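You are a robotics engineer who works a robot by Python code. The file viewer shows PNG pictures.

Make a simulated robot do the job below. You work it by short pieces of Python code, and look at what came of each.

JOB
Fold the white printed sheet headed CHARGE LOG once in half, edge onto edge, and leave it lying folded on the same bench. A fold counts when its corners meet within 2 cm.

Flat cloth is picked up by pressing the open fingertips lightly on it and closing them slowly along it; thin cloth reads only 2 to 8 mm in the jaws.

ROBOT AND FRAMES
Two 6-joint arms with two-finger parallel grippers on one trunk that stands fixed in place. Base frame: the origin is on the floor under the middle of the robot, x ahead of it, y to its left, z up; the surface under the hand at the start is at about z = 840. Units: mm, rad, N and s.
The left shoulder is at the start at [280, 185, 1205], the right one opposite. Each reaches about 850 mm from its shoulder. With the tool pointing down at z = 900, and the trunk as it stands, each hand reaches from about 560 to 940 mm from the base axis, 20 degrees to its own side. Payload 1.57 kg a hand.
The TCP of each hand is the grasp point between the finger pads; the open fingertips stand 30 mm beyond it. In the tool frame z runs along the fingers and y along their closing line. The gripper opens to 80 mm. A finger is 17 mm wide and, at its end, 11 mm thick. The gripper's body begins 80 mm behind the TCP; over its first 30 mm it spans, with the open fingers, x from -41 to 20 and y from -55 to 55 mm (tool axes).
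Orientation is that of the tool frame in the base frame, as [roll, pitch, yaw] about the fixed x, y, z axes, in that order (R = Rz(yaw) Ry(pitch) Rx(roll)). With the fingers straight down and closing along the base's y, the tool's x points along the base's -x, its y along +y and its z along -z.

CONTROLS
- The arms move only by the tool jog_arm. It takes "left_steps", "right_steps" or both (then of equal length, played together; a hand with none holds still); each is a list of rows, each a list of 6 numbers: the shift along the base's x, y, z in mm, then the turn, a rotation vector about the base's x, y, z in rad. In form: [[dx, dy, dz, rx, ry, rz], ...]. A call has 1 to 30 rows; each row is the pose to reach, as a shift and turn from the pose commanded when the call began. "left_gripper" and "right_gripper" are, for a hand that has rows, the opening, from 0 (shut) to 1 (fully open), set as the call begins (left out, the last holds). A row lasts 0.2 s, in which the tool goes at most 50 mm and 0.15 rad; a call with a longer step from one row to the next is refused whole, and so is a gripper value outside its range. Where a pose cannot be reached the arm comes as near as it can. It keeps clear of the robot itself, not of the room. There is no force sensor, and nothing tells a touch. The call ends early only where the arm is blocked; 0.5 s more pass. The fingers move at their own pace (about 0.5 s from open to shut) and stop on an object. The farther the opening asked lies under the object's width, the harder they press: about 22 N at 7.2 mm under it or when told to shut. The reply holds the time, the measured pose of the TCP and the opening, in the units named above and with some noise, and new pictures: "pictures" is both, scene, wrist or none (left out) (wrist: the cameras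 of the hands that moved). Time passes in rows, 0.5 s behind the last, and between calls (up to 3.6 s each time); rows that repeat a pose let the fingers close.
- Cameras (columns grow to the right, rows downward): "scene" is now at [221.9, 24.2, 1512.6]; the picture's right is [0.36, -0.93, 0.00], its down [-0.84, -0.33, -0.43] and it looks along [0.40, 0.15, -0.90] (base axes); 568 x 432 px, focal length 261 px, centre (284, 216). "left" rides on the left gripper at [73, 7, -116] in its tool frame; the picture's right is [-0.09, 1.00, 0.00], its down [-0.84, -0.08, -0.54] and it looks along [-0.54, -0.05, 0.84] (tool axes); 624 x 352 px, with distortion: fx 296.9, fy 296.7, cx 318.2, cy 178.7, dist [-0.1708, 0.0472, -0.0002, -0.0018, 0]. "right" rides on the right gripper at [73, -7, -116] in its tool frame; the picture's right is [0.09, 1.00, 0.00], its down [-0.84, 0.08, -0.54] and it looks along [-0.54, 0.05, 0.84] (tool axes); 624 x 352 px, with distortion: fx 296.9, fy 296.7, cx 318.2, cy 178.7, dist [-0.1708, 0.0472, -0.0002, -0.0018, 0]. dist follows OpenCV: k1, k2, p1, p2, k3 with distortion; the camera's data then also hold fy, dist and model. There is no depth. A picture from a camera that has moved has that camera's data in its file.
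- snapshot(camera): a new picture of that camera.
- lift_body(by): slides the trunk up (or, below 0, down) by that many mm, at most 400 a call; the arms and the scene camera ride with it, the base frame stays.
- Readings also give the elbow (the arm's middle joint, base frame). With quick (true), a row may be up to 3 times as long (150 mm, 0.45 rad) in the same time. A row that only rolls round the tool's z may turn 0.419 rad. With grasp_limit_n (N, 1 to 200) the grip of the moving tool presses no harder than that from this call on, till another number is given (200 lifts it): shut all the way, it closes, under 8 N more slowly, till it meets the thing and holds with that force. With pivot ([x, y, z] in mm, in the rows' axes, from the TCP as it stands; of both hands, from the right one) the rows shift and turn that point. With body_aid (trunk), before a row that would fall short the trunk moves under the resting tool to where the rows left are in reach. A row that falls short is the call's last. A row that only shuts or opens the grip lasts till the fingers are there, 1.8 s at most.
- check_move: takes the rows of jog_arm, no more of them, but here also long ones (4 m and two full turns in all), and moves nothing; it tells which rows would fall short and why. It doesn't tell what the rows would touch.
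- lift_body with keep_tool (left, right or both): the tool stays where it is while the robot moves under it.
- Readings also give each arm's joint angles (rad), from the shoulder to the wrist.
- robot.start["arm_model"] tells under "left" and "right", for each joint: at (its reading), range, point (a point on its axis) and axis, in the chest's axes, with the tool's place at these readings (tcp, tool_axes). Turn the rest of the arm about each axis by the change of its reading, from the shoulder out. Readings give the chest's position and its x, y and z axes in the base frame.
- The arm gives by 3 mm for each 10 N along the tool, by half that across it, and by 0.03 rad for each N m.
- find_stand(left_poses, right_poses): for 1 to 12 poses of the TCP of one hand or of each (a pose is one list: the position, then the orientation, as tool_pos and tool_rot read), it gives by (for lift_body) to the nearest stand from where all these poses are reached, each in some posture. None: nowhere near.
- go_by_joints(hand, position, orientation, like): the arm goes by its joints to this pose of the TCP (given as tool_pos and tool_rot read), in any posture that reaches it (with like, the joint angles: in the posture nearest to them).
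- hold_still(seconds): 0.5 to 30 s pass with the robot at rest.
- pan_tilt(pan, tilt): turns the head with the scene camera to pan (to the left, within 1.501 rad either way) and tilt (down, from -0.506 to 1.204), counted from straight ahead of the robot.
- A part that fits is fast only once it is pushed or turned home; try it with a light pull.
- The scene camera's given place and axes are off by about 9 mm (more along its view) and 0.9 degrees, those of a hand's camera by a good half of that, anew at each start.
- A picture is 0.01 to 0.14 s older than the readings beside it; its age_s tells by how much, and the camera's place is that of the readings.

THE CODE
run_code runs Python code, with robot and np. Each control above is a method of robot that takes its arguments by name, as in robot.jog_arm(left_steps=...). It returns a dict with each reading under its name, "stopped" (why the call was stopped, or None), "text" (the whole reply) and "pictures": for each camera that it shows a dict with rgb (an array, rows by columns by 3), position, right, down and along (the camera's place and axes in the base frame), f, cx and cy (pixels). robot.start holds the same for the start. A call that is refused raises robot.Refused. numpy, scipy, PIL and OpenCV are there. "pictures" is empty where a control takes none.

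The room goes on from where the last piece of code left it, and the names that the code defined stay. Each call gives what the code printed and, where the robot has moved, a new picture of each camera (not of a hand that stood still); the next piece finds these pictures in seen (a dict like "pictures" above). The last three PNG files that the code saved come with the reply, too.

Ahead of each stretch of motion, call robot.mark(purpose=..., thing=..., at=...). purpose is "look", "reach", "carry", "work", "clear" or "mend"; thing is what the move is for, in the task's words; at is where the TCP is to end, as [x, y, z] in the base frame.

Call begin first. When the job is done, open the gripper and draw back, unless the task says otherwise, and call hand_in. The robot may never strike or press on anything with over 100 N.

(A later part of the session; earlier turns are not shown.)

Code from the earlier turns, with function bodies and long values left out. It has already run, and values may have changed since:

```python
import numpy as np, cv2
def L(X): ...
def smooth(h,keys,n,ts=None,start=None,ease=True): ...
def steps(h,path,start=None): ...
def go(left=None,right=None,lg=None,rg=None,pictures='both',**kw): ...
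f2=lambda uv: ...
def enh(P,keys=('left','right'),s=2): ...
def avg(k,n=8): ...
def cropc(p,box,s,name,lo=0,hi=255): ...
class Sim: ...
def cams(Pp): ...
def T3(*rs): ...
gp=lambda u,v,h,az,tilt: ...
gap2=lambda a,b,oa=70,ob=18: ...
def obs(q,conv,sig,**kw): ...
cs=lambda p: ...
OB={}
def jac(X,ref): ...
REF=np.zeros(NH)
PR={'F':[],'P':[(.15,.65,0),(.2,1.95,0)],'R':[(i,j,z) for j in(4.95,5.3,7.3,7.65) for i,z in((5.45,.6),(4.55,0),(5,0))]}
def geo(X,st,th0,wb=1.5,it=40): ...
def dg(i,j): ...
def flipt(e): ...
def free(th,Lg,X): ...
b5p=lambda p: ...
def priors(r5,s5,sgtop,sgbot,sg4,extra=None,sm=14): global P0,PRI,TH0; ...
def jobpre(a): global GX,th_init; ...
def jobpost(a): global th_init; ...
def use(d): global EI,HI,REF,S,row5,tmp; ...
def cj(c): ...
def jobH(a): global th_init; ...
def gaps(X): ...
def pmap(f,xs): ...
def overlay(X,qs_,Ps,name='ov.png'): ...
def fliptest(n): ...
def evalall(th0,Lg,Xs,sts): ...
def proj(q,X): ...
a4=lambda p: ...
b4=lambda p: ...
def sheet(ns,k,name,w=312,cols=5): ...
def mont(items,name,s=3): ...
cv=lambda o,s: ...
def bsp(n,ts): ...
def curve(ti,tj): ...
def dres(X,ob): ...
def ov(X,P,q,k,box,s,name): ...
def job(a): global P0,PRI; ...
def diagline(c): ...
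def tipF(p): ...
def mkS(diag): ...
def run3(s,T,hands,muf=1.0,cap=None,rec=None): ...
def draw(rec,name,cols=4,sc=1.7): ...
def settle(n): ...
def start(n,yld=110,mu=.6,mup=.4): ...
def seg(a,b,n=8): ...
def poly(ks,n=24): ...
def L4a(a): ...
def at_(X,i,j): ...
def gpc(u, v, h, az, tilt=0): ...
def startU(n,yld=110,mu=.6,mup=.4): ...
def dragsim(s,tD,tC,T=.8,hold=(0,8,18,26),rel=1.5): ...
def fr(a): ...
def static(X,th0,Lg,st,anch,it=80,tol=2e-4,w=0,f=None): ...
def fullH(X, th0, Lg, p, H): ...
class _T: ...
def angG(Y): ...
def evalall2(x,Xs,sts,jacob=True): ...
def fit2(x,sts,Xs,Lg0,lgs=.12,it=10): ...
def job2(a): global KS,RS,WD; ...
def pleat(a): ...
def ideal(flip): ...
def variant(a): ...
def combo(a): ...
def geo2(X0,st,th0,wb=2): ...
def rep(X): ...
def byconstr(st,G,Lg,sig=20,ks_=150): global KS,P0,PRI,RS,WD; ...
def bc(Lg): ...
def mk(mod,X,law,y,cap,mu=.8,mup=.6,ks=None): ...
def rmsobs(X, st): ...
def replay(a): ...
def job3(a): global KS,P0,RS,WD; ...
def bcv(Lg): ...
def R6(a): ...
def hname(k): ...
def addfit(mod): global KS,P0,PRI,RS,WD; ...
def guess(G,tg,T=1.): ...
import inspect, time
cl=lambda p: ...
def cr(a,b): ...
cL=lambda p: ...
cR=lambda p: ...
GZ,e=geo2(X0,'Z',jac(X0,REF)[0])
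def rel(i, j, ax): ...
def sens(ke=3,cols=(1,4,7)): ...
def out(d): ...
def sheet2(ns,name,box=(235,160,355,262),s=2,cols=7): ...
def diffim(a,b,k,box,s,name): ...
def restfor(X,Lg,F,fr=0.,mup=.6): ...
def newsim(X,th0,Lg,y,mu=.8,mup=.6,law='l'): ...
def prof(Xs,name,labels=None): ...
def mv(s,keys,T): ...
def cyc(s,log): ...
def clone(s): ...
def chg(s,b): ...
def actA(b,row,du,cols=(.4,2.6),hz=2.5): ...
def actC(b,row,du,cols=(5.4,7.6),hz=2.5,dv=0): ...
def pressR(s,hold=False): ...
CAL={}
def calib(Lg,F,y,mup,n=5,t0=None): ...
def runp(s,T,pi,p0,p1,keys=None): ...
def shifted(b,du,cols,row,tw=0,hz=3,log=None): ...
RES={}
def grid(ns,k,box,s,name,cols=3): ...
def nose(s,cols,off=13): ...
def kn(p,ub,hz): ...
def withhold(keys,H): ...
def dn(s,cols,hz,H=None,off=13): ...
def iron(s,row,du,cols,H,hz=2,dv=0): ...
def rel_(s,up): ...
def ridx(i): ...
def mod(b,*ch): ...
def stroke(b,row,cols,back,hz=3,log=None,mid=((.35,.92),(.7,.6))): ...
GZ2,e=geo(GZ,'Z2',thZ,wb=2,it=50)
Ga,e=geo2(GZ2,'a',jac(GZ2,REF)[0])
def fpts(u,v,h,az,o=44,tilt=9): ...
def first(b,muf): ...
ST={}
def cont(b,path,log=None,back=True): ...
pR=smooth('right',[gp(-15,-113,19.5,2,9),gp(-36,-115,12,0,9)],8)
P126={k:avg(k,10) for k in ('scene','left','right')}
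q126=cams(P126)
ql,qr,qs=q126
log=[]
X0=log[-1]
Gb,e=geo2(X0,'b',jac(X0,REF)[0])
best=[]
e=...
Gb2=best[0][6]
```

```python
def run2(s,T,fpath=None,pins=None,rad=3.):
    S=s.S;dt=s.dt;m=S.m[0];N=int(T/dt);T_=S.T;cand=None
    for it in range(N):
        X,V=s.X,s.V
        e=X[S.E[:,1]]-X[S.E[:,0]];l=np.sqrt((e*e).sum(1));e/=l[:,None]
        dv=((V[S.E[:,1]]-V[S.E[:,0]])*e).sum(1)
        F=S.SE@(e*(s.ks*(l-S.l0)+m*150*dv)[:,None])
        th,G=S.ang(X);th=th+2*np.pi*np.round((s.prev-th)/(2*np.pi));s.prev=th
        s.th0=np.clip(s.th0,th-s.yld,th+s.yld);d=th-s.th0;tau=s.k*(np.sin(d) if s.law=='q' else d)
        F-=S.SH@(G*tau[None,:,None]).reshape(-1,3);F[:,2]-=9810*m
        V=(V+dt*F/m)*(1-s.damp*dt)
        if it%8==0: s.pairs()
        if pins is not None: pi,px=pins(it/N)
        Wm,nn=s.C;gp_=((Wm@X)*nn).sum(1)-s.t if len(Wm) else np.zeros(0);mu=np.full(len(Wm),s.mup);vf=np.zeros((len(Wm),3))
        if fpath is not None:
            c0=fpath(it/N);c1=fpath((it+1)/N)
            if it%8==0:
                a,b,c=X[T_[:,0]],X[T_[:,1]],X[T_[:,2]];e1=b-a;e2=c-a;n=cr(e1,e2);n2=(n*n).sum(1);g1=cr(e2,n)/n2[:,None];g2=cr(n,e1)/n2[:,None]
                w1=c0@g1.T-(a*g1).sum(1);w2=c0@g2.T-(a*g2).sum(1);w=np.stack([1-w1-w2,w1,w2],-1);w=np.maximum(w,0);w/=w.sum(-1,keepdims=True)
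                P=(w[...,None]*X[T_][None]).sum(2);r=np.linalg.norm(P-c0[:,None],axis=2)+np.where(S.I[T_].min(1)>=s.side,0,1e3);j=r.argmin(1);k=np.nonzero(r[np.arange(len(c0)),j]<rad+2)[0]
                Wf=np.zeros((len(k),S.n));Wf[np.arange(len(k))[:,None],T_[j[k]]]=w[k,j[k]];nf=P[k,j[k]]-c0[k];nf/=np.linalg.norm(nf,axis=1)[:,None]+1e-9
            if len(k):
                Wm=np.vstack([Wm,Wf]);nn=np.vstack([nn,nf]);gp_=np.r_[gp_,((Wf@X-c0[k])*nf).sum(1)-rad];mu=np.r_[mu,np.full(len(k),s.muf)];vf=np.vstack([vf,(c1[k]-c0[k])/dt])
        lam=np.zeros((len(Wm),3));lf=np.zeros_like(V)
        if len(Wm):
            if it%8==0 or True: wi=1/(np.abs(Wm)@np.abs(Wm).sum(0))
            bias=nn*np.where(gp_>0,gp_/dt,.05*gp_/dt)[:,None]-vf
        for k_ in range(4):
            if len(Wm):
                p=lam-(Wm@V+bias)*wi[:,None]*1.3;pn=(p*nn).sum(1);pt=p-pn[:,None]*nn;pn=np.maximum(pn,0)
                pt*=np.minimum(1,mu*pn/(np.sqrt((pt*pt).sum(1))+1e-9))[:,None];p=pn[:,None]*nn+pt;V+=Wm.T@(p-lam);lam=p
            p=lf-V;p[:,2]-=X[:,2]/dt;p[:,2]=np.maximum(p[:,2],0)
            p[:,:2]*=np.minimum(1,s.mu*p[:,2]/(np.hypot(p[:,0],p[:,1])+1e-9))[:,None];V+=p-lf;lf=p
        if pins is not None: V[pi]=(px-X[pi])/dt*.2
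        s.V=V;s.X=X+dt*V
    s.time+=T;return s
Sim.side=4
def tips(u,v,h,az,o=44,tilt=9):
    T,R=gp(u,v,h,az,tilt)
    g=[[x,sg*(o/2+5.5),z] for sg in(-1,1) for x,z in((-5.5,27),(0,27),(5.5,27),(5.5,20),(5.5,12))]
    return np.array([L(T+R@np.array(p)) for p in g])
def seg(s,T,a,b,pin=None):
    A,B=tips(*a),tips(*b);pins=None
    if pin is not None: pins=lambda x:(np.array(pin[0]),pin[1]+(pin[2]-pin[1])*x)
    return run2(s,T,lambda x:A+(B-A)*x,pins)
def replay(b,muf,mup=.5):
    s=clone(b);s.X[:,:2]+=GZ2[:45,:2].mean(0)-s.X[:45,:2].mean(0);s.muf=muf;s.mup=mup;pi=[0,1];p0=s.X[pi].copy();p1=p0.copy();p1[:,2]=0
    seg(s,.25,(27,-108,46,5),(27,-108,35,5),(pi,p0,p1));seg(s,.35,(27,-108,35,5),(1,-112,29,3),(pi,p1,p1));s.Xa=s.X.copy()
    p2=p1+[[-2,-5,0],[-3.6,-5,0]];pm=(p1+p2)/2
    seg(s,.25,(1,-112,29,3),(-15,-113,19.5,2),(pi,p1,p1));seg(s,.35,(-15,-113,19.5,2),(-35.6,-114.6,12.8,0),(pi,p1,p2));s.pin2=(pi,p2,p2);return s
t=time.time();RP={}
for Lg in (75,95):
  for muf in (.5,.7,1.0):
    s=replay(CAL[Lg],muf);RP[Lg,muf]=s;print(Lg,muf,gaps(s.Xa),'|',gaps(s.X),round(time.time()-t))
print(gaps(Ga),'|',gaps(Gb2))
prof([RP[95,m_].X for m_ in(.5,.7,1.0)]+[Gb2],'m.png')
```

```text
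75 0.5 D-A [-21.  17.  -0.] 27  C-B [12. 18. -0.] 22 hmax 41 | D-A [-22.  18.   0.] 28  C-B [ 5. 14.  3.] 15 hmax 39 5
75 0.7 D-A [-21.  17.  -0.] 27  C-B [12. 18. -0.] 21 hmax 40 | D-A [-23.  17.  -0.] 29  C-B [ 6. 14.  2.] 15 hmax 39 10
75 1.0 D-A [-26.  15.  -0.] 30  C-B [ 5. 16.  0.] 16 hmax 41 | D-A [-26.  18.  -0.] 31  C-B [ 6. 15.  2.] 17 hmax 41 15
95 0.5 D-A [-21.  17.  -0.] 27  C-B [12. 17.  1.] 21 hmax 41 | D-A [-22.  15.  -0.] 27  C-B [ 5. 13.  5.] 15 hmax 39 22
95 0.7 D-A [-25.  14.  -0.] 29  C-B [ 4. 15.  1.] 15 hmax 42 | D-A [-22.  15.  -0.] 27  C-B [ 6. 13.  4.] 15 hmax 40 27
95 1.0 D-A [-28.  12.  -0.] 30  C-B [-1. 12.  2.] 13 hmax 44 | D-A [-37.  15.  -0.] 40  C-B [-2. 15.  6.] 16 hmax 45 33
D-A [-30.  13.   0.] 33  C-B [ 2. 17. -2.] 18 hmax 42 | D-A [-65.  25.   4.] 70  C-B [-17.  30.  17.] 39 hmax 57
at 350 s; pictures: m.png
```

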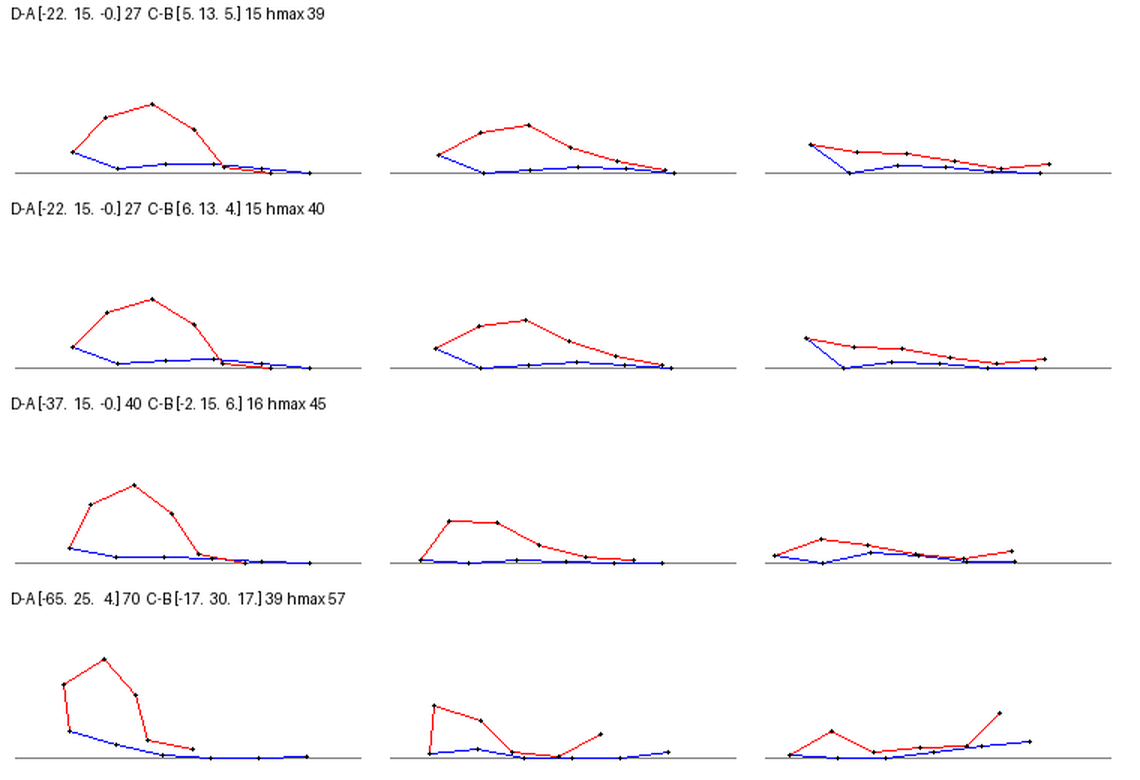

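```python
t=time.time()
for Lg in (75,95):
  for muf,mup in ((1.15,.5),(1.3,.5),(1.6,.5),(1.0,.25),(1.2,.25)):
    s=replay(CAL[Lg],muf,mup);RP[Lg,muf,mup]=s;print(Lg,muf,mup,gaps(s.Xa),'|',gaps(s.X),round(time.time()-t))
prof([RP[95,1.15,.5].X,RP[95,1.3,.5].X,RP[95,1.0,.25].X,RP[95,1.2,.25].X,Gb2],'m.png')
```

```text
75 1.15 0.5 D-A [-30.  13.  -0.] 33  C-B [-1. 14.  3.] 14 hmax 43 | D-A [-38.  16.  -0.] 41  C-B [-2. 15.  2.] 15 hmax 44 4
75 1.3 0.5 D-A [-30.  13.  -0.] 33  C-B [-1. 13.  2.] 14 hmax 43 | D-A [-37.  15.   0.] 41  C-B [-3. 15.  2.] 15 hmax 45 9
75 1.6 0.5 D-A [-33.  12.  -0.] 35  C-B [-6. 12.  2.] 14 hmax 44 | D-A [-48.   8.   0.] 49  C-B [-36.   7.  -2.] 36 hmax 49 14
75 1.0 0.25 D-A [-26.  15.  -0.] 30  C-B [ 4. 15.  0.] 16 hmax 42 | D-A [-26.  18.   0.] 31  C-B [ 6. 15.  2.] 16 hmax 41 19
75 1.2 0.25 D-A [-30.  13.  -0.] 32  C-B [-2. 13.  2.] 13 hmax 43 | D-A [-39.  12.  -0.] 40  C-B [-28.   8.  -3.] 29 hmax 44 24
95 1.15 0.5 D-A [-31.  10.  -0.] 33  C-B [-5. 11.  2.] 12 hmax 44 | D-A [-45.   6.   2.] 45  C-B [-36.   5.   4.] 36 hmax 49 32
95 1.3 0.5 D-A [-31.  10.  -0.] 33  C-B [-6. 11.  2.] 12 hmax 44 | D-A [-45.   6.   2.] 46  C-B [-36.   6.   4.] 36 hmax 49 38
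95 1.6 0.5 D-A [-32.  10.  -0.] 33  C-B [-6. 11.  2.] 13 hmax 45 | D-A [-45.   6.   3.] 46  C-B [-36.   6.   3.] 37 hmax 50 45
95 1.0 0.25 D-A [-31.  10.  -0.] 32  C-B [-6. 11.  2.] 12 hmax 44 | D-A [-44.   6.   3.] 44  C-B [-37.   5.   3.] 37 hmax 49 51
95 1.2 0.25 D-A [-31.  10.  -0.] 33  C-B [-6. 11.  2.] 12 hmax 44 | D-A [-44.   6.   3.] 45  C-B [-37.   5.   3.] 38 hmax 49 56
at 350 s; pictures: m.png
```

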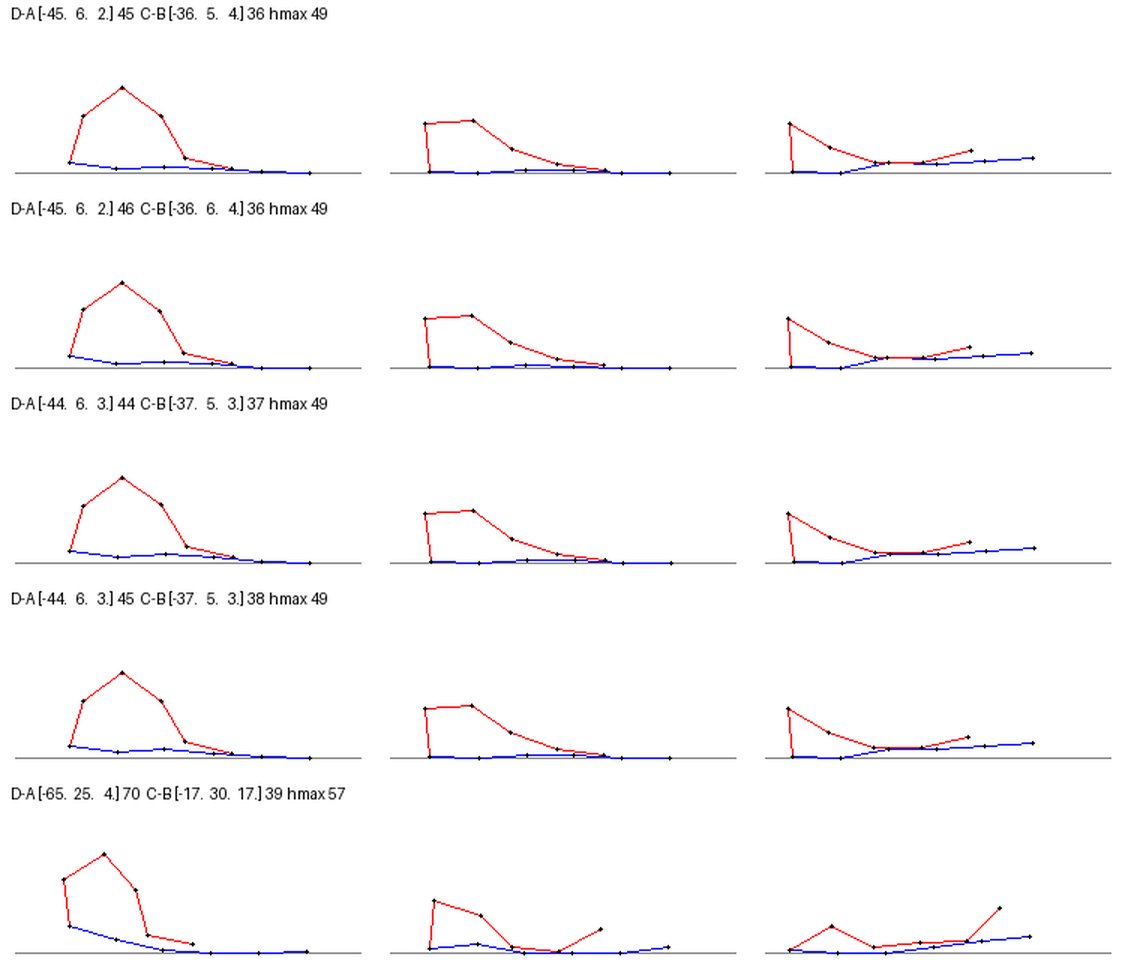

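```python
def retry(b,muf,path,o=44,mup=.5,log=None,back=True):
    s=clone(b);s.X[:,:2]+=GZ2[:45,:2].mean(0)-s.X[:45,:2].mean(0);s.muf=muf;s.mup=mup;pi=[0,1];p0=s.X[pi].copy();p1=p0.copy();p1[:,2]=0
    for n,(a,c) in enumerate(zip(path,path[1:])):
        seg(s,.3,(*a,o),(*c,o),(pi,p0 if n==0 else p1,p1))
        if log is not None: log.append(s.X.copy())
    s.Xe=s.X.copy();s.pin2=(pi,p1,p1)
    if back:
        u,v,h,az=path[-1];bp=[path[-1],(u+25,v,h+12,az),(u+50,v,h+30,az),(u+55,v,h+55,az)]
        for a,c in zip(bp,bp[1:]): seg(s,.2,(*a,o),(*c,o),(pi,p1,p1))
        s.run(.3)
    return s
def rows_(s,b):
    d=np.degrees(s.th0-b.th0);o=''
    for i in (4,5,6,7,8):
        x=d[ridx(i)]
        if np.abs(x).max()>4: o+=' r%d %s'%(i,x.round().astype(int).tolist())
    dd=[(i,j,int(d[dg(i,j)])) for i in range(10) for j in range(8) if abs(d[dg(i,j)])>4]
    return o+(' diag %s'%dd if dd else '')
t=time.time()
paths={'a':([(42,-109,40,5),(34,-110,20,4),(10,-113,9,1),(-16,-116,6,-2),(-40,-119,5,-4)],44),
       'b':([(42,-128,40,5),(34,-129,20,4),(10,-132,9,1),(-16,-135,6,-2),(-40,-138,5,-4)],6)}
for nm,(path,o) in paths.items():
  for Lg,muf in ((75,.8),(75,1.2),(95,.8),(95,1.2)):
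    log=[];s=retry(CAL[Lg],muf,path,o,log=log,back=False);print(nm,Lg,muf,gaps(s.Xe),round(time.time()-t));print('    ',rows_(s,CAL[Lg]));RP[nm,Lg,muf]=s
    if (Lg,muf)==(75,1.2): prof(log,nm+'.png')
```

```text
a 75 0.8 D-A [-56.   5.   2.] 56  C-B [-47.   7.  -1.] 47 hmax 52 5
      r4 [0, 0, 0, 0, -8, -7, -3, -10] r6 [0, 0, 0, 0, 0, 32, 54, 48]
a 75 1.2 D-A [-57.   5.   3.] 57  C-B [-48.   7.  -1.] 48 hmax 53 10
      r4 [0, 0, 0, 0, -8, -7, -3, -10] r6 [0, 0, 0, 0, 0, 33, 55, 49]
a 95 0.8 D-A [-47.   3.   2.] 48  C-B [-44.   4.   4.] 44 hmax 51 16
      r4 [0, 0, 0, 0, 0, -3, -7, -12] r6 [0, 0, 0, 0, 9, 40, 61, 57] r7 [0, 0, 0, 0, 0, 0, -12, -7]
a 95 1.2 D-A [-48.   2.   3.] 48  C-B [-45.   4.   4.] 45 hmax 52 23
      r4 [0, 0, 0, 0, 0, -3, -7, -12] r6 [0, 0, 0, 0, 9, 41, 63, 59] r7 [0, 0, 0, 0, 0, 0, -9, -5]
b 75 0.8 D-A [-25.  10.  -0.] 27  C-B [1. 9. 2.] 9 hmax 45 27
     
b 75 1.2 D-A [-31.  -1.   1.] 31  C-B [-36.   1.  -0.] 36 hmax 48 31
      r4 [0, 0, 0, 0, 0, 0, 0, -5] r6 [0, 0, 0, 0, 0, 0, 0, 24] r7 [0, 0, 0, 0, 0, 0, 0, -8]
b 95 0.8 D-A [-23.  11.  -0.] 25  C-B [ 2. 10.  4.] 11 hmax 46 38
     
b 95 1.2 D-A [-22.  -3.   1.] 23  C-B [-26.  -0.   1.] 26 hmax 48 45
      r4 [0, 0, 0, 0, 0, 0, 0, -7] r6 [0, 0, 0, 0, 0, 0, 0, 12]
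at 350 s; pictures: a.png, b.png
```

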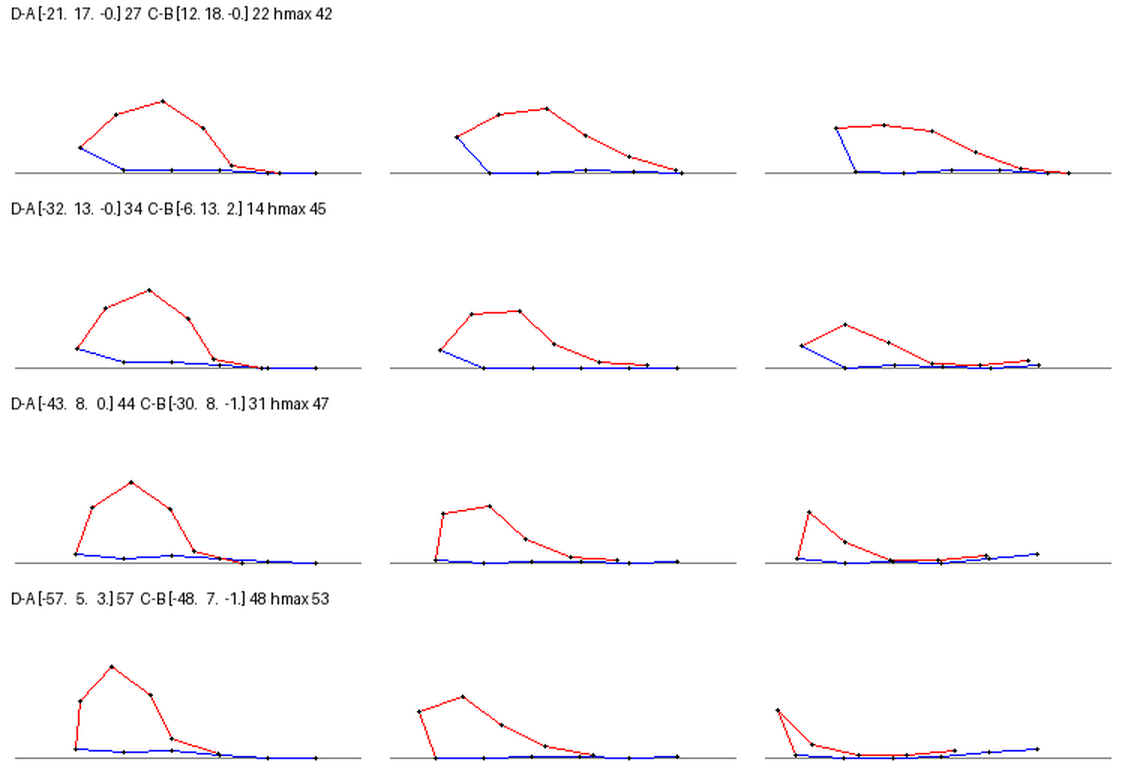

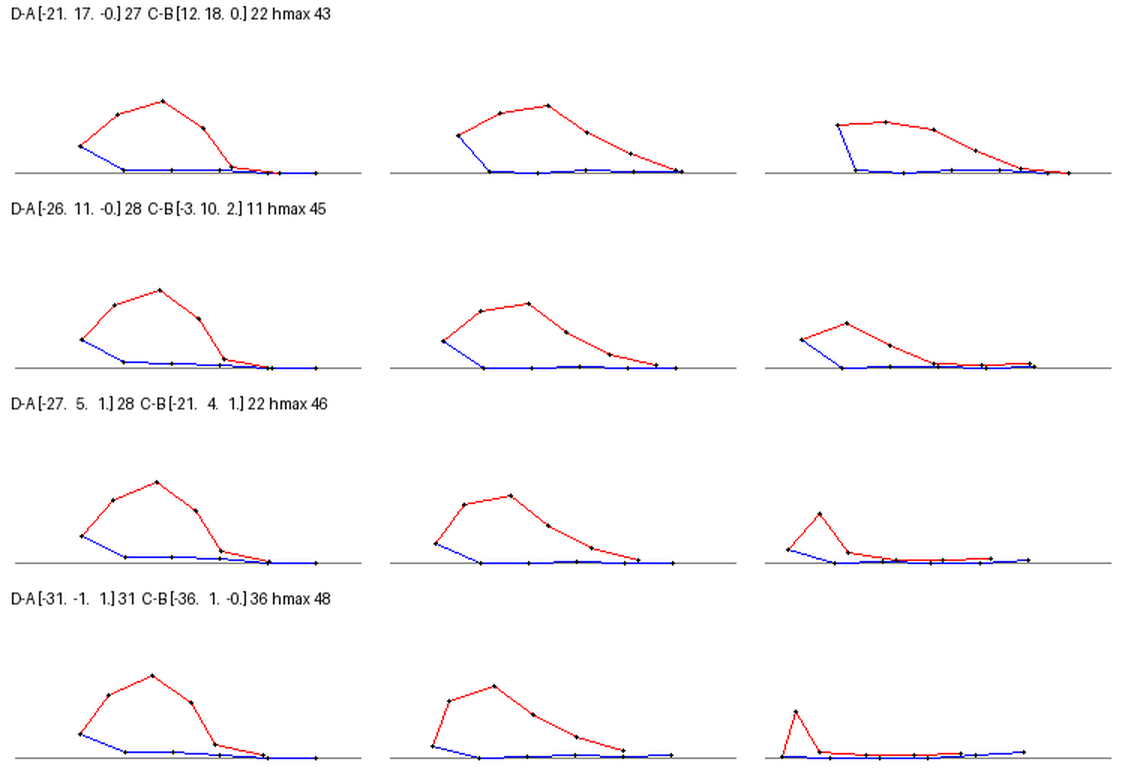

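```python
pin=gp(80.3,41,4.6,2,45)
pR=smooth('right',[gp(-14,-113,21,2,9),gp(8,-111,36,3,9),gp(28,-109,52,3,9),gp(40,-108,54,3,9)],12)
pL=smooth('left',[pin],3)+[pin]*9
print(min(gap2(pin,p,13,44) for p in pR))
robot.mark(purpose='mend',thing='white CHARGE LOG sheet: regrip the upper half after the finger slid',at=pR[-1][0].round(1).tolist())
r=go(left=pL,right=pR,pictures=None)
P127={k:avg(k,10) for k in ('scene','left','right')}
q127=cams(P127);enh(P127)
cropc(P127['scene'],(240,170,340,255),10,'scene.png')
```

```text
64.41724090815548
t 352.4 stopped None chest [279.5, -0.8, 1272.9]
left tip [73.6  40.19  5.17] err [-0.52 -0.66  0.39] rot err mrad [ 2.22  8.69 -0.4 ] open 12.9 q [0.384, 1.41, 0.0, 1.417, 0.319, 1.089, 0.14]
right tip [  33.14 -108.99   55.07] err [-0.84 -0.81  1.07] rot err mrad [ 4.48  1.16 -1.02] open 43.9 q [-0.656, 1.15, 0.0, 1.443, -0.028, 0.705, -0.126]
at 353 s; pictures: scene, right, left.png, right.png, scene.png
```

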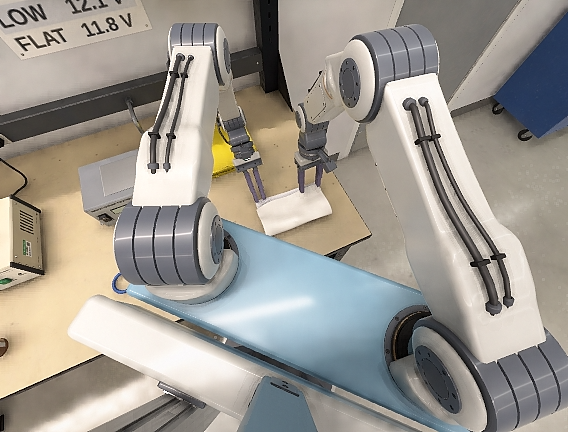

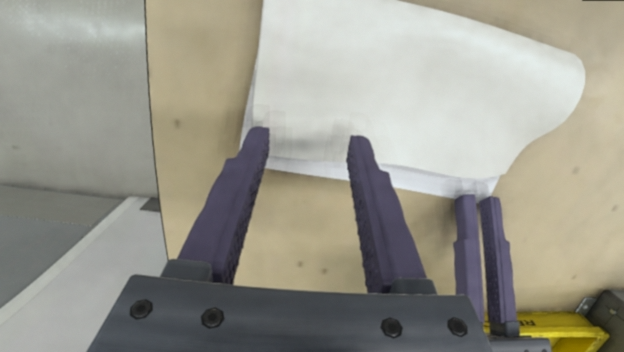

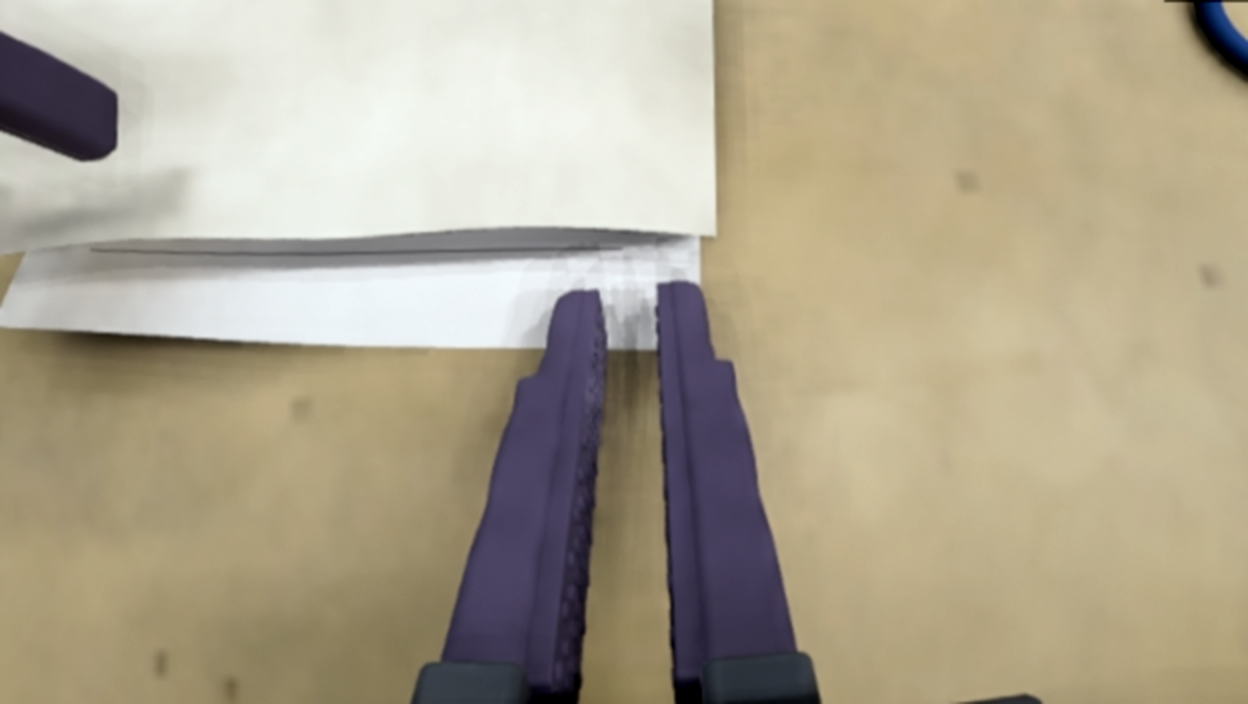

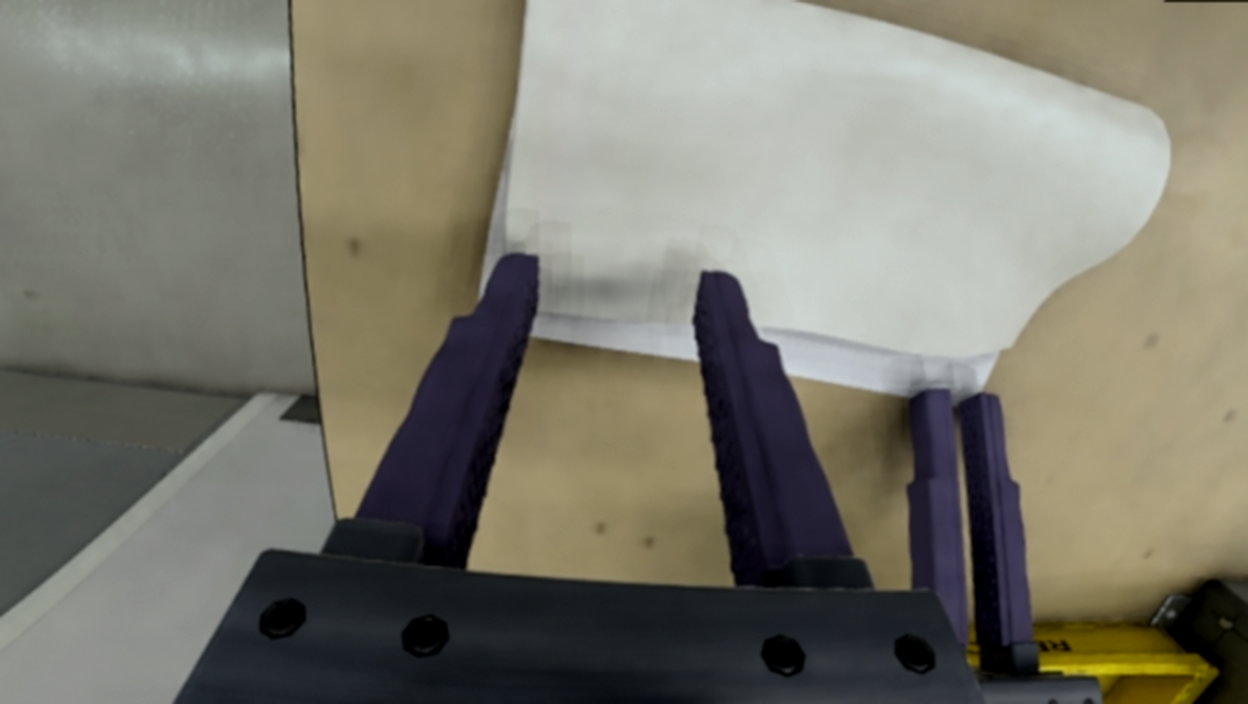

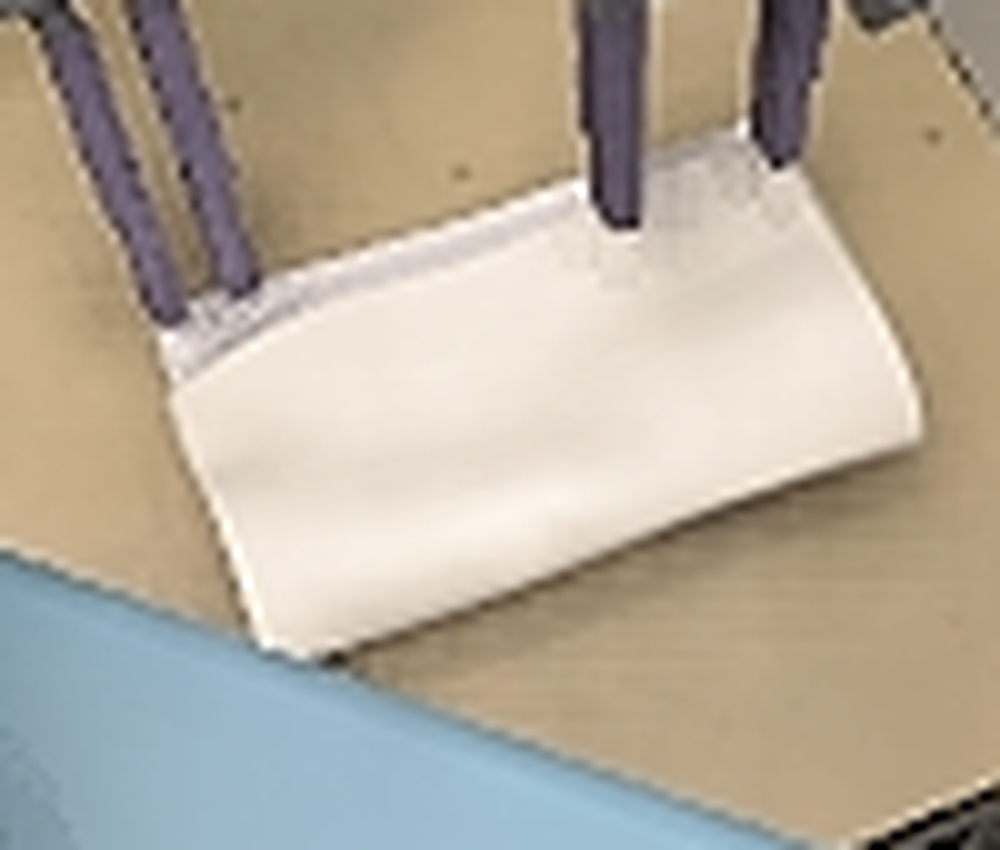

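```python
ql,qr,qs=q127
print('D',T3((qr,f2((1012,347))),(ql,f2((716,236))),(qs,cs((170,392)))))
OB['c']=obs(ql,f2,1.2,D=(716,236),tf=[(3,255),(80,245),(160,238),(300,239),(400,234),(500,227),(600,229),(670,234)],tl=[(713,20),(714,120),(715,200)],bf=[(10,327),(100,332),(250,342),(400,347),(500,348),(630,350)],br=[(20,262),(5,300)],bl=[(700,260)])\
 +obs(qr,f2,1.3,D=(1012,347),tl=[(1155,114),(1170,155),(1160,200),(1135,238),(1100,264),(1060,288),(1030,320)],si=[(820,5),(900,27),(1000,56),(1100,92)],tr=[(526,10),(518,90),(509,170),(507,230)],br=[(500,185),(487,250),(481,290)],tf=[(545,313),(620,320),(690,323),(770,327),(850,341),(940,355)],bf=[(540,338),(620,349),(690,360),(800,377),(900,394)],bl=[(993,368)])\
 +obs(qs,cs,2.2,D=(170,392),tf=[(250,348),(320,310),(420,278),(520,238)],bf=[(300,272),(450,225),(570,182),(700,143)],si=[(400,635),(550,577),(700,520),(850,460),(910,444)],tr=[(805,175),(850,250),(890,330),(918,400)],tl=[(200,470),(230,560)])
PR['c']=[(0.2,.3,0),(0.2,1.1,0)]
X0=Ga*.6+RES[95,7.1].X*.4
Gc,e=geo2(X0,'c',jac(X0,REF)[0]);print(e);rep(Gc)
prof([GZ2,Gc],'m.png')
ov(Gc,P127,qr,'right',(220,0,600,220),4,'right.png');ov(Gc,P127,qs,'scene',(240,170,340,255),10,'scene.png')
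```

```text
D (array([51.4, 62.4,  0.7]), [1.1, 1.8, 1.0])
0.6518157474587011
D-A [-33.   6.   1.] 34  C-B [-14.  12.  20.] 27 hmax 53
r2    0   -3   -4   -4   -3   -5   -5   -4 |d  -4  -4  -2  -2  -6  -2   0   4 |c   2   0   2   3   2   2  -1
r3   -5   -7   -7   -6   -3   -1   -1   -4 |d  -6  -2  -1  -2   1   1  -1  -2 |c   3   1   1   0   0   1   2
r4    7   14   19   24   28   32   37   44 |d   8   6   6   7   6   6   8   7 |c  -4  -4  -4  -4  -4  -4  -5
r5  104  103  102  102  102  105   88   77 |d   5   5   6   6  11 -16  -9  -7 |c  -3  -3  -4  -4  -8  12   7
r6   41   30   21   14    3   10   31   46 |d -10  -8  -4  -4  -7  22  15  14 |c   7   7   3   6 -15 -10  -9
r7   56   76   60   62   77   68   59   44 |d  21 -28   0  14   8   2  -7 -12 |c -14  21   0  -9  -4   0   7
r8   11    0    0    2   -6  -14  -24  -19 |d -42   0  16  -4  -9 -22  -5  11 |c  -4  21  -1  -1   4  11   2
r9   -2   -3   -9  -19   -4   -3    0   -1 |d  -2   8 -17  12 -20  -1  10  -6 |c  -3  27   9 -16   2   8   3
[[83, 57, 0], [56, 59, 0], [28, 61, 0], [0, 64, 2], [-28, 66, 1], [-56, 68, 1], [-46, 69, 27], [-21, 70, 40], [4, 66, 29], [23, 64, 9], [50, 63, 1]]
[[79, 3, 0], [51, 5, 2], [24, 8, 5], [-4, 10, 4], [-32, 12, 0], [-59, 14, 5], [-47, 16, 30], [-25, 17, 47], [1, 15, 38], [28, 14, 30], [54, 13, 20]]
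[[75, -51, 4], [47, -48, 5], [19, -46, 7], [-8, -44, 5], [-36, -42, 0], [-62, -39, 9], [-46, -38, 32], [-26, -37, 51], [-1, -38, 38], [24, -39, 25], [50, -40, 17]]
[[71, -104, 12], [43, -102, 11], [15, -100, 9], [-12, -98, 5], [-40, -95, 1], [-65, -93, 13], [-50, -91, 37], [-27, -91, 53], [-4, -92, 37], [24, -92, 35], [51, -92, 33]]
[[66, -158, 16], [39, -156, 13], [11, -153, 11], [-17, -151, 8], [-44, -149, 3], [-66, -147, 20], [-56, -144, 46], [-30, -145, 53], [-3, -146, 43], [24, -146, 38], [52, -146, 36]]
at 353 s; pictures: m.png, right.png, scene.png
```

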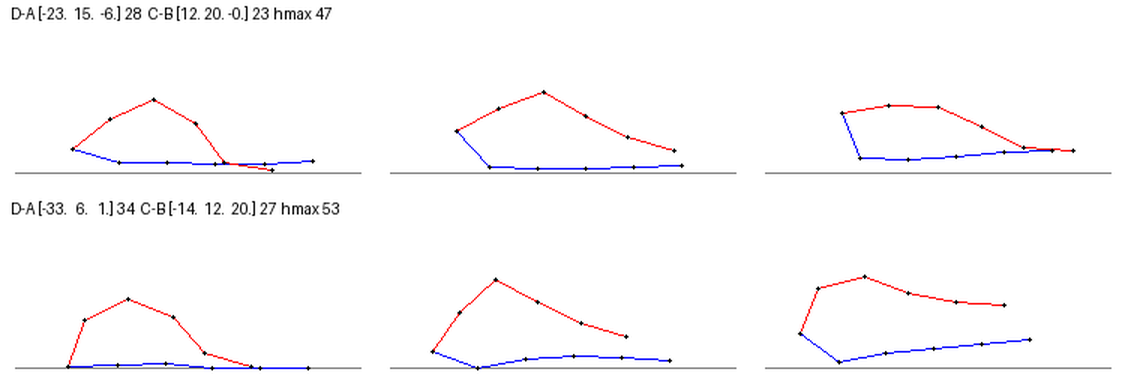

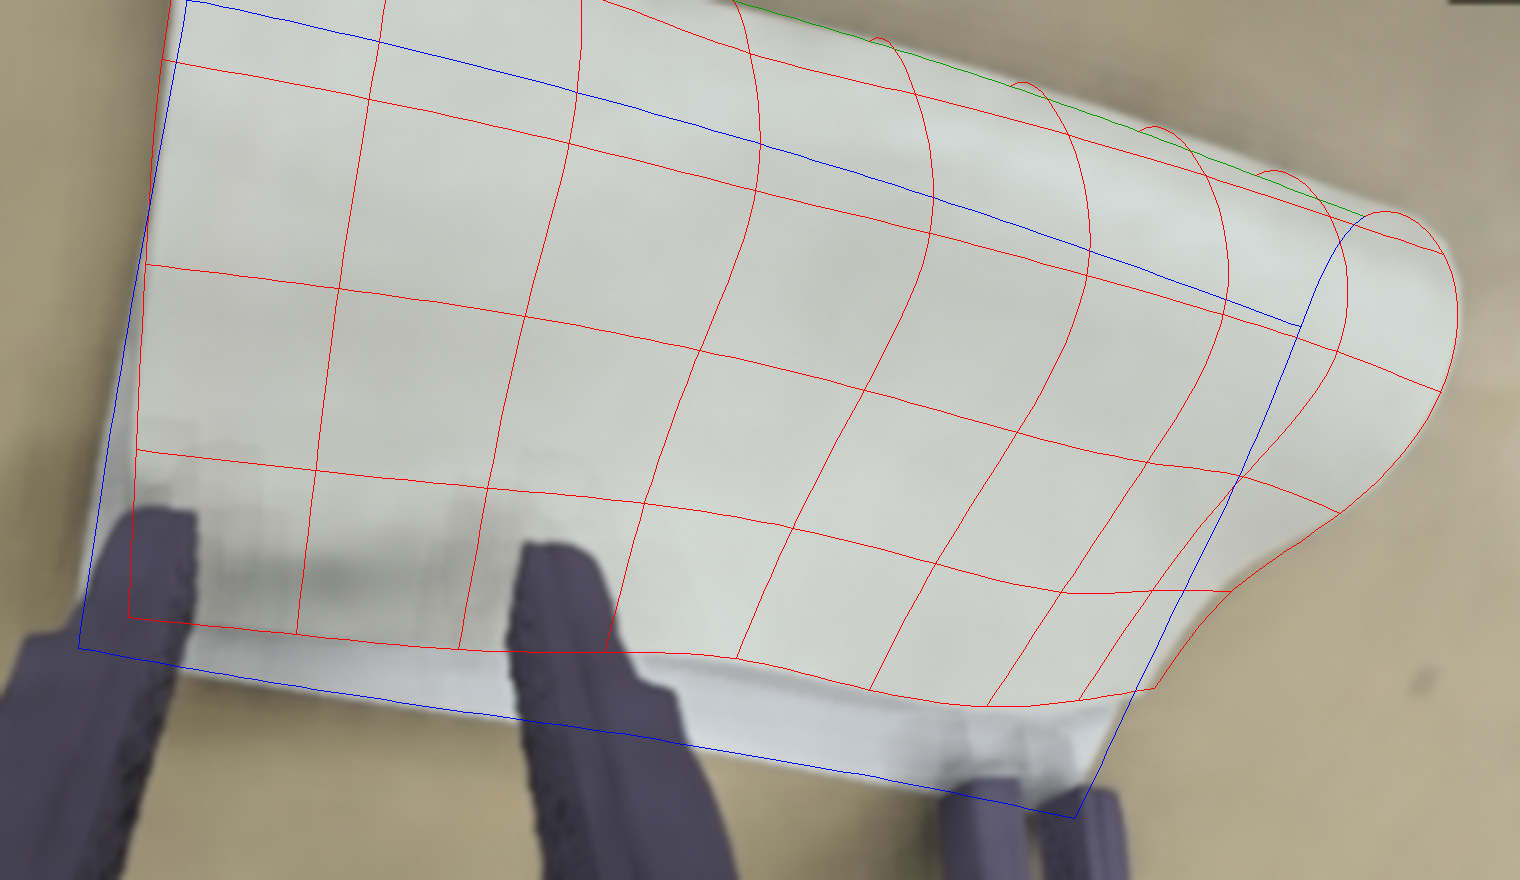

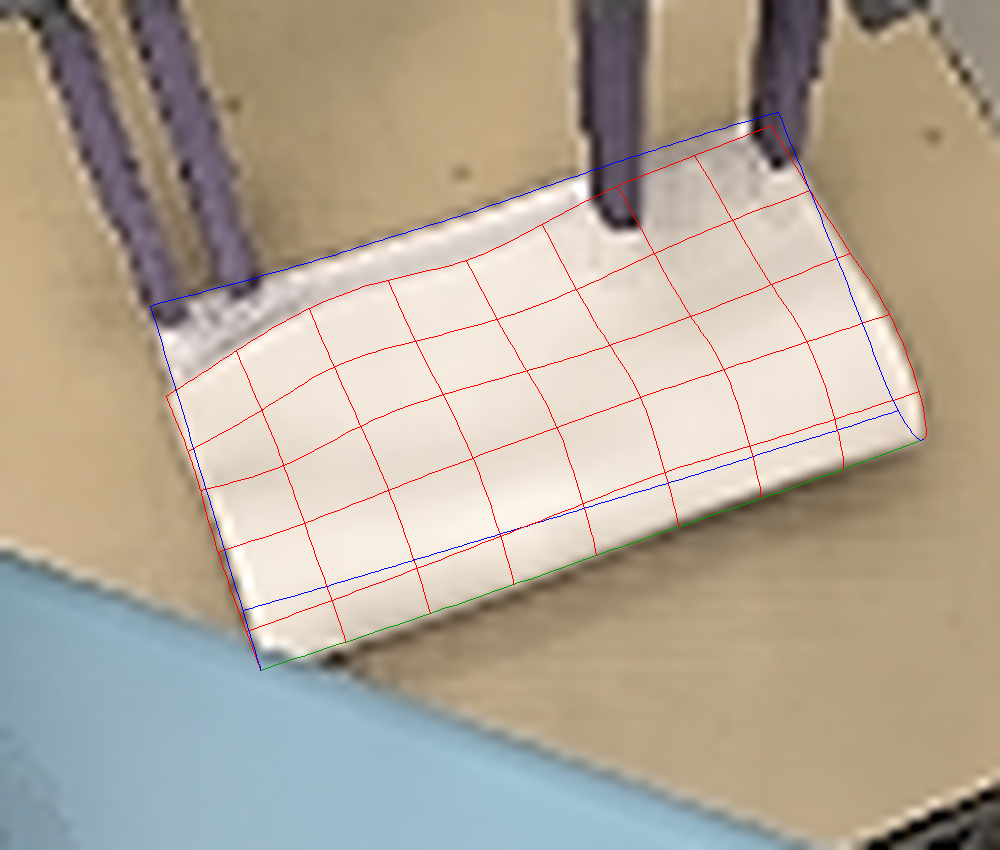

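```python
thZ=jac(GZ2,REF)[0];GZ_old=GZ;GZ=GZ2
t=time.time();CAL2={}
def calib2(Lg,F,y,mup=.5,n=3,t0=None):
    if t0 is None: t0=restfor(GZ,Lg,F,fr=.7,mup=mup)[0]
    for it in range(n):
        s=newsim(GZ,t0,Lg,y,mup=mup);s.run(.15);pressR(s);d=thZ-jac(s.X,REF)[0]
        if it<n-1: t0=s.th0+d*.9
    print(Lg,F,y,gaps(s.Xp),'|',gaps(s.X),round(np.degrees(np.abs(d).mean()),1),[int(np.degrees(s.th0[ridx(i)]).mean()) for i in range(2,10)],round(time.time()-t));return s
def after_b(b,Xb):
    s=newsim(Xb,b.th0,75,60);s.k,s.ks,s.dt,s.yld,s.mup=b.k,b.ks,b.dt,b.yld,b.mup;tb=jac(Xb,REF)[0];s.th0=np.clip(b.th0,tb-b.yld,tb+b.yld)
    pi=[0,1];p=s.X[pi].copy();s.damp=25;runp(s,.9,pi,p,p);s.damp=10;print('   ->',gaps(s.X),rows_(s,b));return s
for Lg,F,y in ((85,.15,55),(85,.15,45)):
    CAL2[Lg,y]=calib2(Lg,F,y);after_b(CAL2[Lg,y],Gb2)
after_b(CAL[75],Gb2);after_b(CAL[95],Gb2)
print(gaps(Gc))
```

```text
85 0.15 55 D-A [-23.   7.  -1.] 24  C-B [-1.  9.  2.] 9 hmax 38 | D-A [-24.  17.  -4.] 30  C-B [11. 20. -2.] 23 hmax 44 0.8 [7, 21, 60, 121, 22, 62, 0, -5] 28
   -> D-A [-24.  20.  -0.] 31  C-B [11. 22. -0.] 25 hmax 40  r4 [0, 0, -9, -20, -27, -19, -14, -15] r5 [-13, 0, 0, 0, 0, 0, 0, 0] r6 [0, 0, 0, 1, 22, 38, 22, 0] r7 [0, 0, 0, 0, -10, -42, -32, -10]
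85 0.15 45 D-A [-23.   8.  -1.] 24  C-B [-1.  9.  2.] 9 hmax 38 | D-A [-25.  17.  -4.] 30  C-B [ 8. 19. -2.] 21 hmax 44 1.1 [7, 20, 54, 121, 19, 60, 0, -5] 59
   -> D-A [-27.  20.  -0.] 33  C-B [ 8. 22.  0.] 23 hmax 40  r4 [0, -11, -25, -28, -24, -15, -9, -9] r5 [-22, -4, 0, 0, 0, 0, 0, 0] r6 [0, 0, 0, 14, 35, 50, 34, 11] r7 [0, 0, 0, 0, -18, -51, -40, -18] diag [(7, 4, -10)]
   -> D-A [-34.  26.  -0.] 43  C-B [18. 29. -1.] 35 hmax 46  r4 [0, 0, -6, -14, -18, -13, -6, -11] r6 [0, 0, 0, 0, 0, 5, 0, 0] r7 [0, 0, 0, 0, 0, -20, -16, 0]
   -> D-A [-16.  17.  -0.] 23  C-B [16. 19. -0.] 25 hmax 44  r4 [0, 0, 0, -8, -10, -9, -10, -16] r6 [0, 0, 0, 0, 2, 17, 8, 0] r7 [0, 0, 0, 0, 0, -22, -18, 0]
D-A [-33.   6.   1.] 34  C-B [-14.  12.  20.] 27 hmax 53
at 353 s; pictures: none, as the robot has not moved
```

```python
t=time.time();tb=jac(Gb2,REF)[0];tc=jac(Gc,REF)[0];SC={}
for Lg,F in ((62,.05),(72,.05),(72,.25),(85,.4),(110,.6)):
  for y in (25,35,48):
    t0=restfor(GZ2,Lg,F,fr=.5,mup=.5)[0];s=newsim(Gb2,np.clip(t0,tb-np.radians(y),tb+np.radians(y)),Lg,y,mup=.5)
    pi=[0,1];p=s.X[pi].copy();s.damp=22;runp(s,.8,pi,p,p);s.damp=10;SC[Lg,F,y]=s
    print(Lg,F,y,gaps(s.X),'rms',round(np.sqrt(((s.X-Gc)**2).sum(1).mean()),1),[int(np.degrees(t0[ridx(i)]).mean()) for i in range(3,9)],[int(np.degrees(s.th0[ridx(i)]).mean()) for i in range(3,9)],round(time.time()-t))
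```

```text
62 0.05 25 D-A [-56.  25.  -0.] 61  C-B [-0. 31.  0.] 31 hmax 45 rms 18.1 [17, 97, 159, 28, 89, 1] [14, 19, 117, 58, 40, 0] 2
62 0.05 35 D-A [-55.  24.  -0.] 59  C-B [ 2. 32. -1.] 32 hmax 46 rms 16.1 [17, 97, 159, 28, 89, 1] [16, 29, 127, 49, 53, 1] 5
62 0.05 48 D-A [-48.  22.  -0.] 53  C-B [ 4. 32. -8.] 34 hmax 45 rms 14.7 [17, 97, 159, 28, 89, 1] [17, 43, 139, 41, 61, 1] 7
72 0.05 25 D-A [-47.  23.  -0.] 53  C-B [-0. 27.  1.] 27 hmax 43 rms 16.6 [12, 77, 138, 19, 74, -1] [12, 19, 115, 54, 39, -1] 9
72 0.05 35 D-A [-39.  21.  -0.] 44  C-B [ 2. 24. -0.] 24 hmax 41 rms 15.5 [12, 77, 138, 19, 74, -1] [12, 30, 125, 44, 47, -1] 12
72 0.05 48 D-A [-30.  19.  -0.] 36  C-B [ 6. 22. -2.] 23 hmax 38 rms 16.3 [12, 77, 138, 19, 74, -1] [12, 42, 132, 37, 53, -1] 15
72 0.25 25 D-A [-50.  29.  -0.] 58  C-B [ 5. 34. -6.] 35 hmax 42 rms 17.6 [18, 101, 166, 29, 89, 1] [15, 19, 116, 57, 37, 1] 17
72 0.25 35 D-A [-49.  27.  -0.] 56  C-B [ 6. 34. -8.] 35 hmax 44 rms 16.2 [18, 101, 166, 29, 89, 1] [17, 29, 126, 46, 51, 1] 19
72 0.25 48 D-A [-43.  26.  -0.] 51  C-B [ 8. 30. -7.] 32 hmax 42 rms 16.7 [18, 101, 166, 29, 89, 1] [18, 43, 140, 42, 61, 1] 22
85 0.4 25 D-A [-47.  29.  -0.] 55  C-B [ 6. 33. -4.] 34 hmax 43 rms 17.4 [16, 89, 153, 24, 80, 0] [14, 19, 115, 54, 36, 0] 25
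85 0.4 35 D-A [-41.  26.  -0.] 49  C-B [ 6. 30. -6.] 31 hmax 43 rms 16.4 [16, 89, 153, 24, 80, 0] [15, 29, 125, 43, 50, 0] 27
85 0.4 48 D-A [-32.  22.  -0.] 38  C-B [ 9. 25. -1.] 26 hmax 38 rms 18.0 [16, 89, 153, 24, 80, 0] [16, 43, 138, 38, 56, 0] 30
110 0.6 25 D-A [-39.  21.  -0.] 45  C-B [ 0. 24.  1.] 24 hmax 41 rms 14.7 [11, 70, 133, 16, 66, -2] [11, 19, 113, 52, 34, -2] 35
110 0.6 35 D-A [-34.  19.  -0.] 39  C-B [ 2. 22.  0.] 22 hmax 41 rms 14.8 [11, 70, 133, 16, 66, -2] [11, 29, 123, 41, 43, -2] 38
110 0.6 48 D-A [-29.  18.  -0.] 34  C-B [ 5. 21. -1.] 21 hmax 40 rms 16.4 [11, 70, 133, 16, 66, -2] [11, 42, 129, 34, 49, -2] 42
at 353 s; pictures: none, as the robot has not moved
```

```python
keys=[gp(10,-108,65,1,9),gp(-32,-108,67,-2,8),gp(-53,-107,56,-4,7),gp(-53,-107,32,-4.5,7),gp(-51.5,-107,13,-4.5,7)]
pR=smooth('right',keys,17);print(steps('right',pR))
robot.mark(purpose='work',thing='fold of the white CHARGE LOG sheet: renew the crease on the right',at=pR[-1][0].round(1).tolist())
r=go(right=pR,rg=0.65,pictures=None)
P128={k:avg(k,10) for k in ('scene','left','right')}
q128=cams(P128);enh(P128)
cropc(P128['scene'],(240,170,340,255),10,'scene.png')
```

```text
(np.float64(10.71318676252398), 0.01667865587305137)
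t 357.2 stopped None chest [279.5, -0.8, 1272.9]
left tip [73.42 40.17  5.21] err [-0.66 -0.66  0.39] rot err mrad [ 1.45 10.66 -0.69] open 12.9 q [0.384, 1.41, 0.0, 1.417, 0.319, 1.089, 0.14]
right tip [ -56.45 -107.69   13.53] err [ 1.05 -1.35  0.52] rot err mrad [6.59 0.33 3.8 ] open 51.8 q [-0.623, 1.115, 0.0, 1.848, -0.003, 0.3, -0.054]
at 358 s; pictures: scene, right, left.png, right.png, scene.png
```

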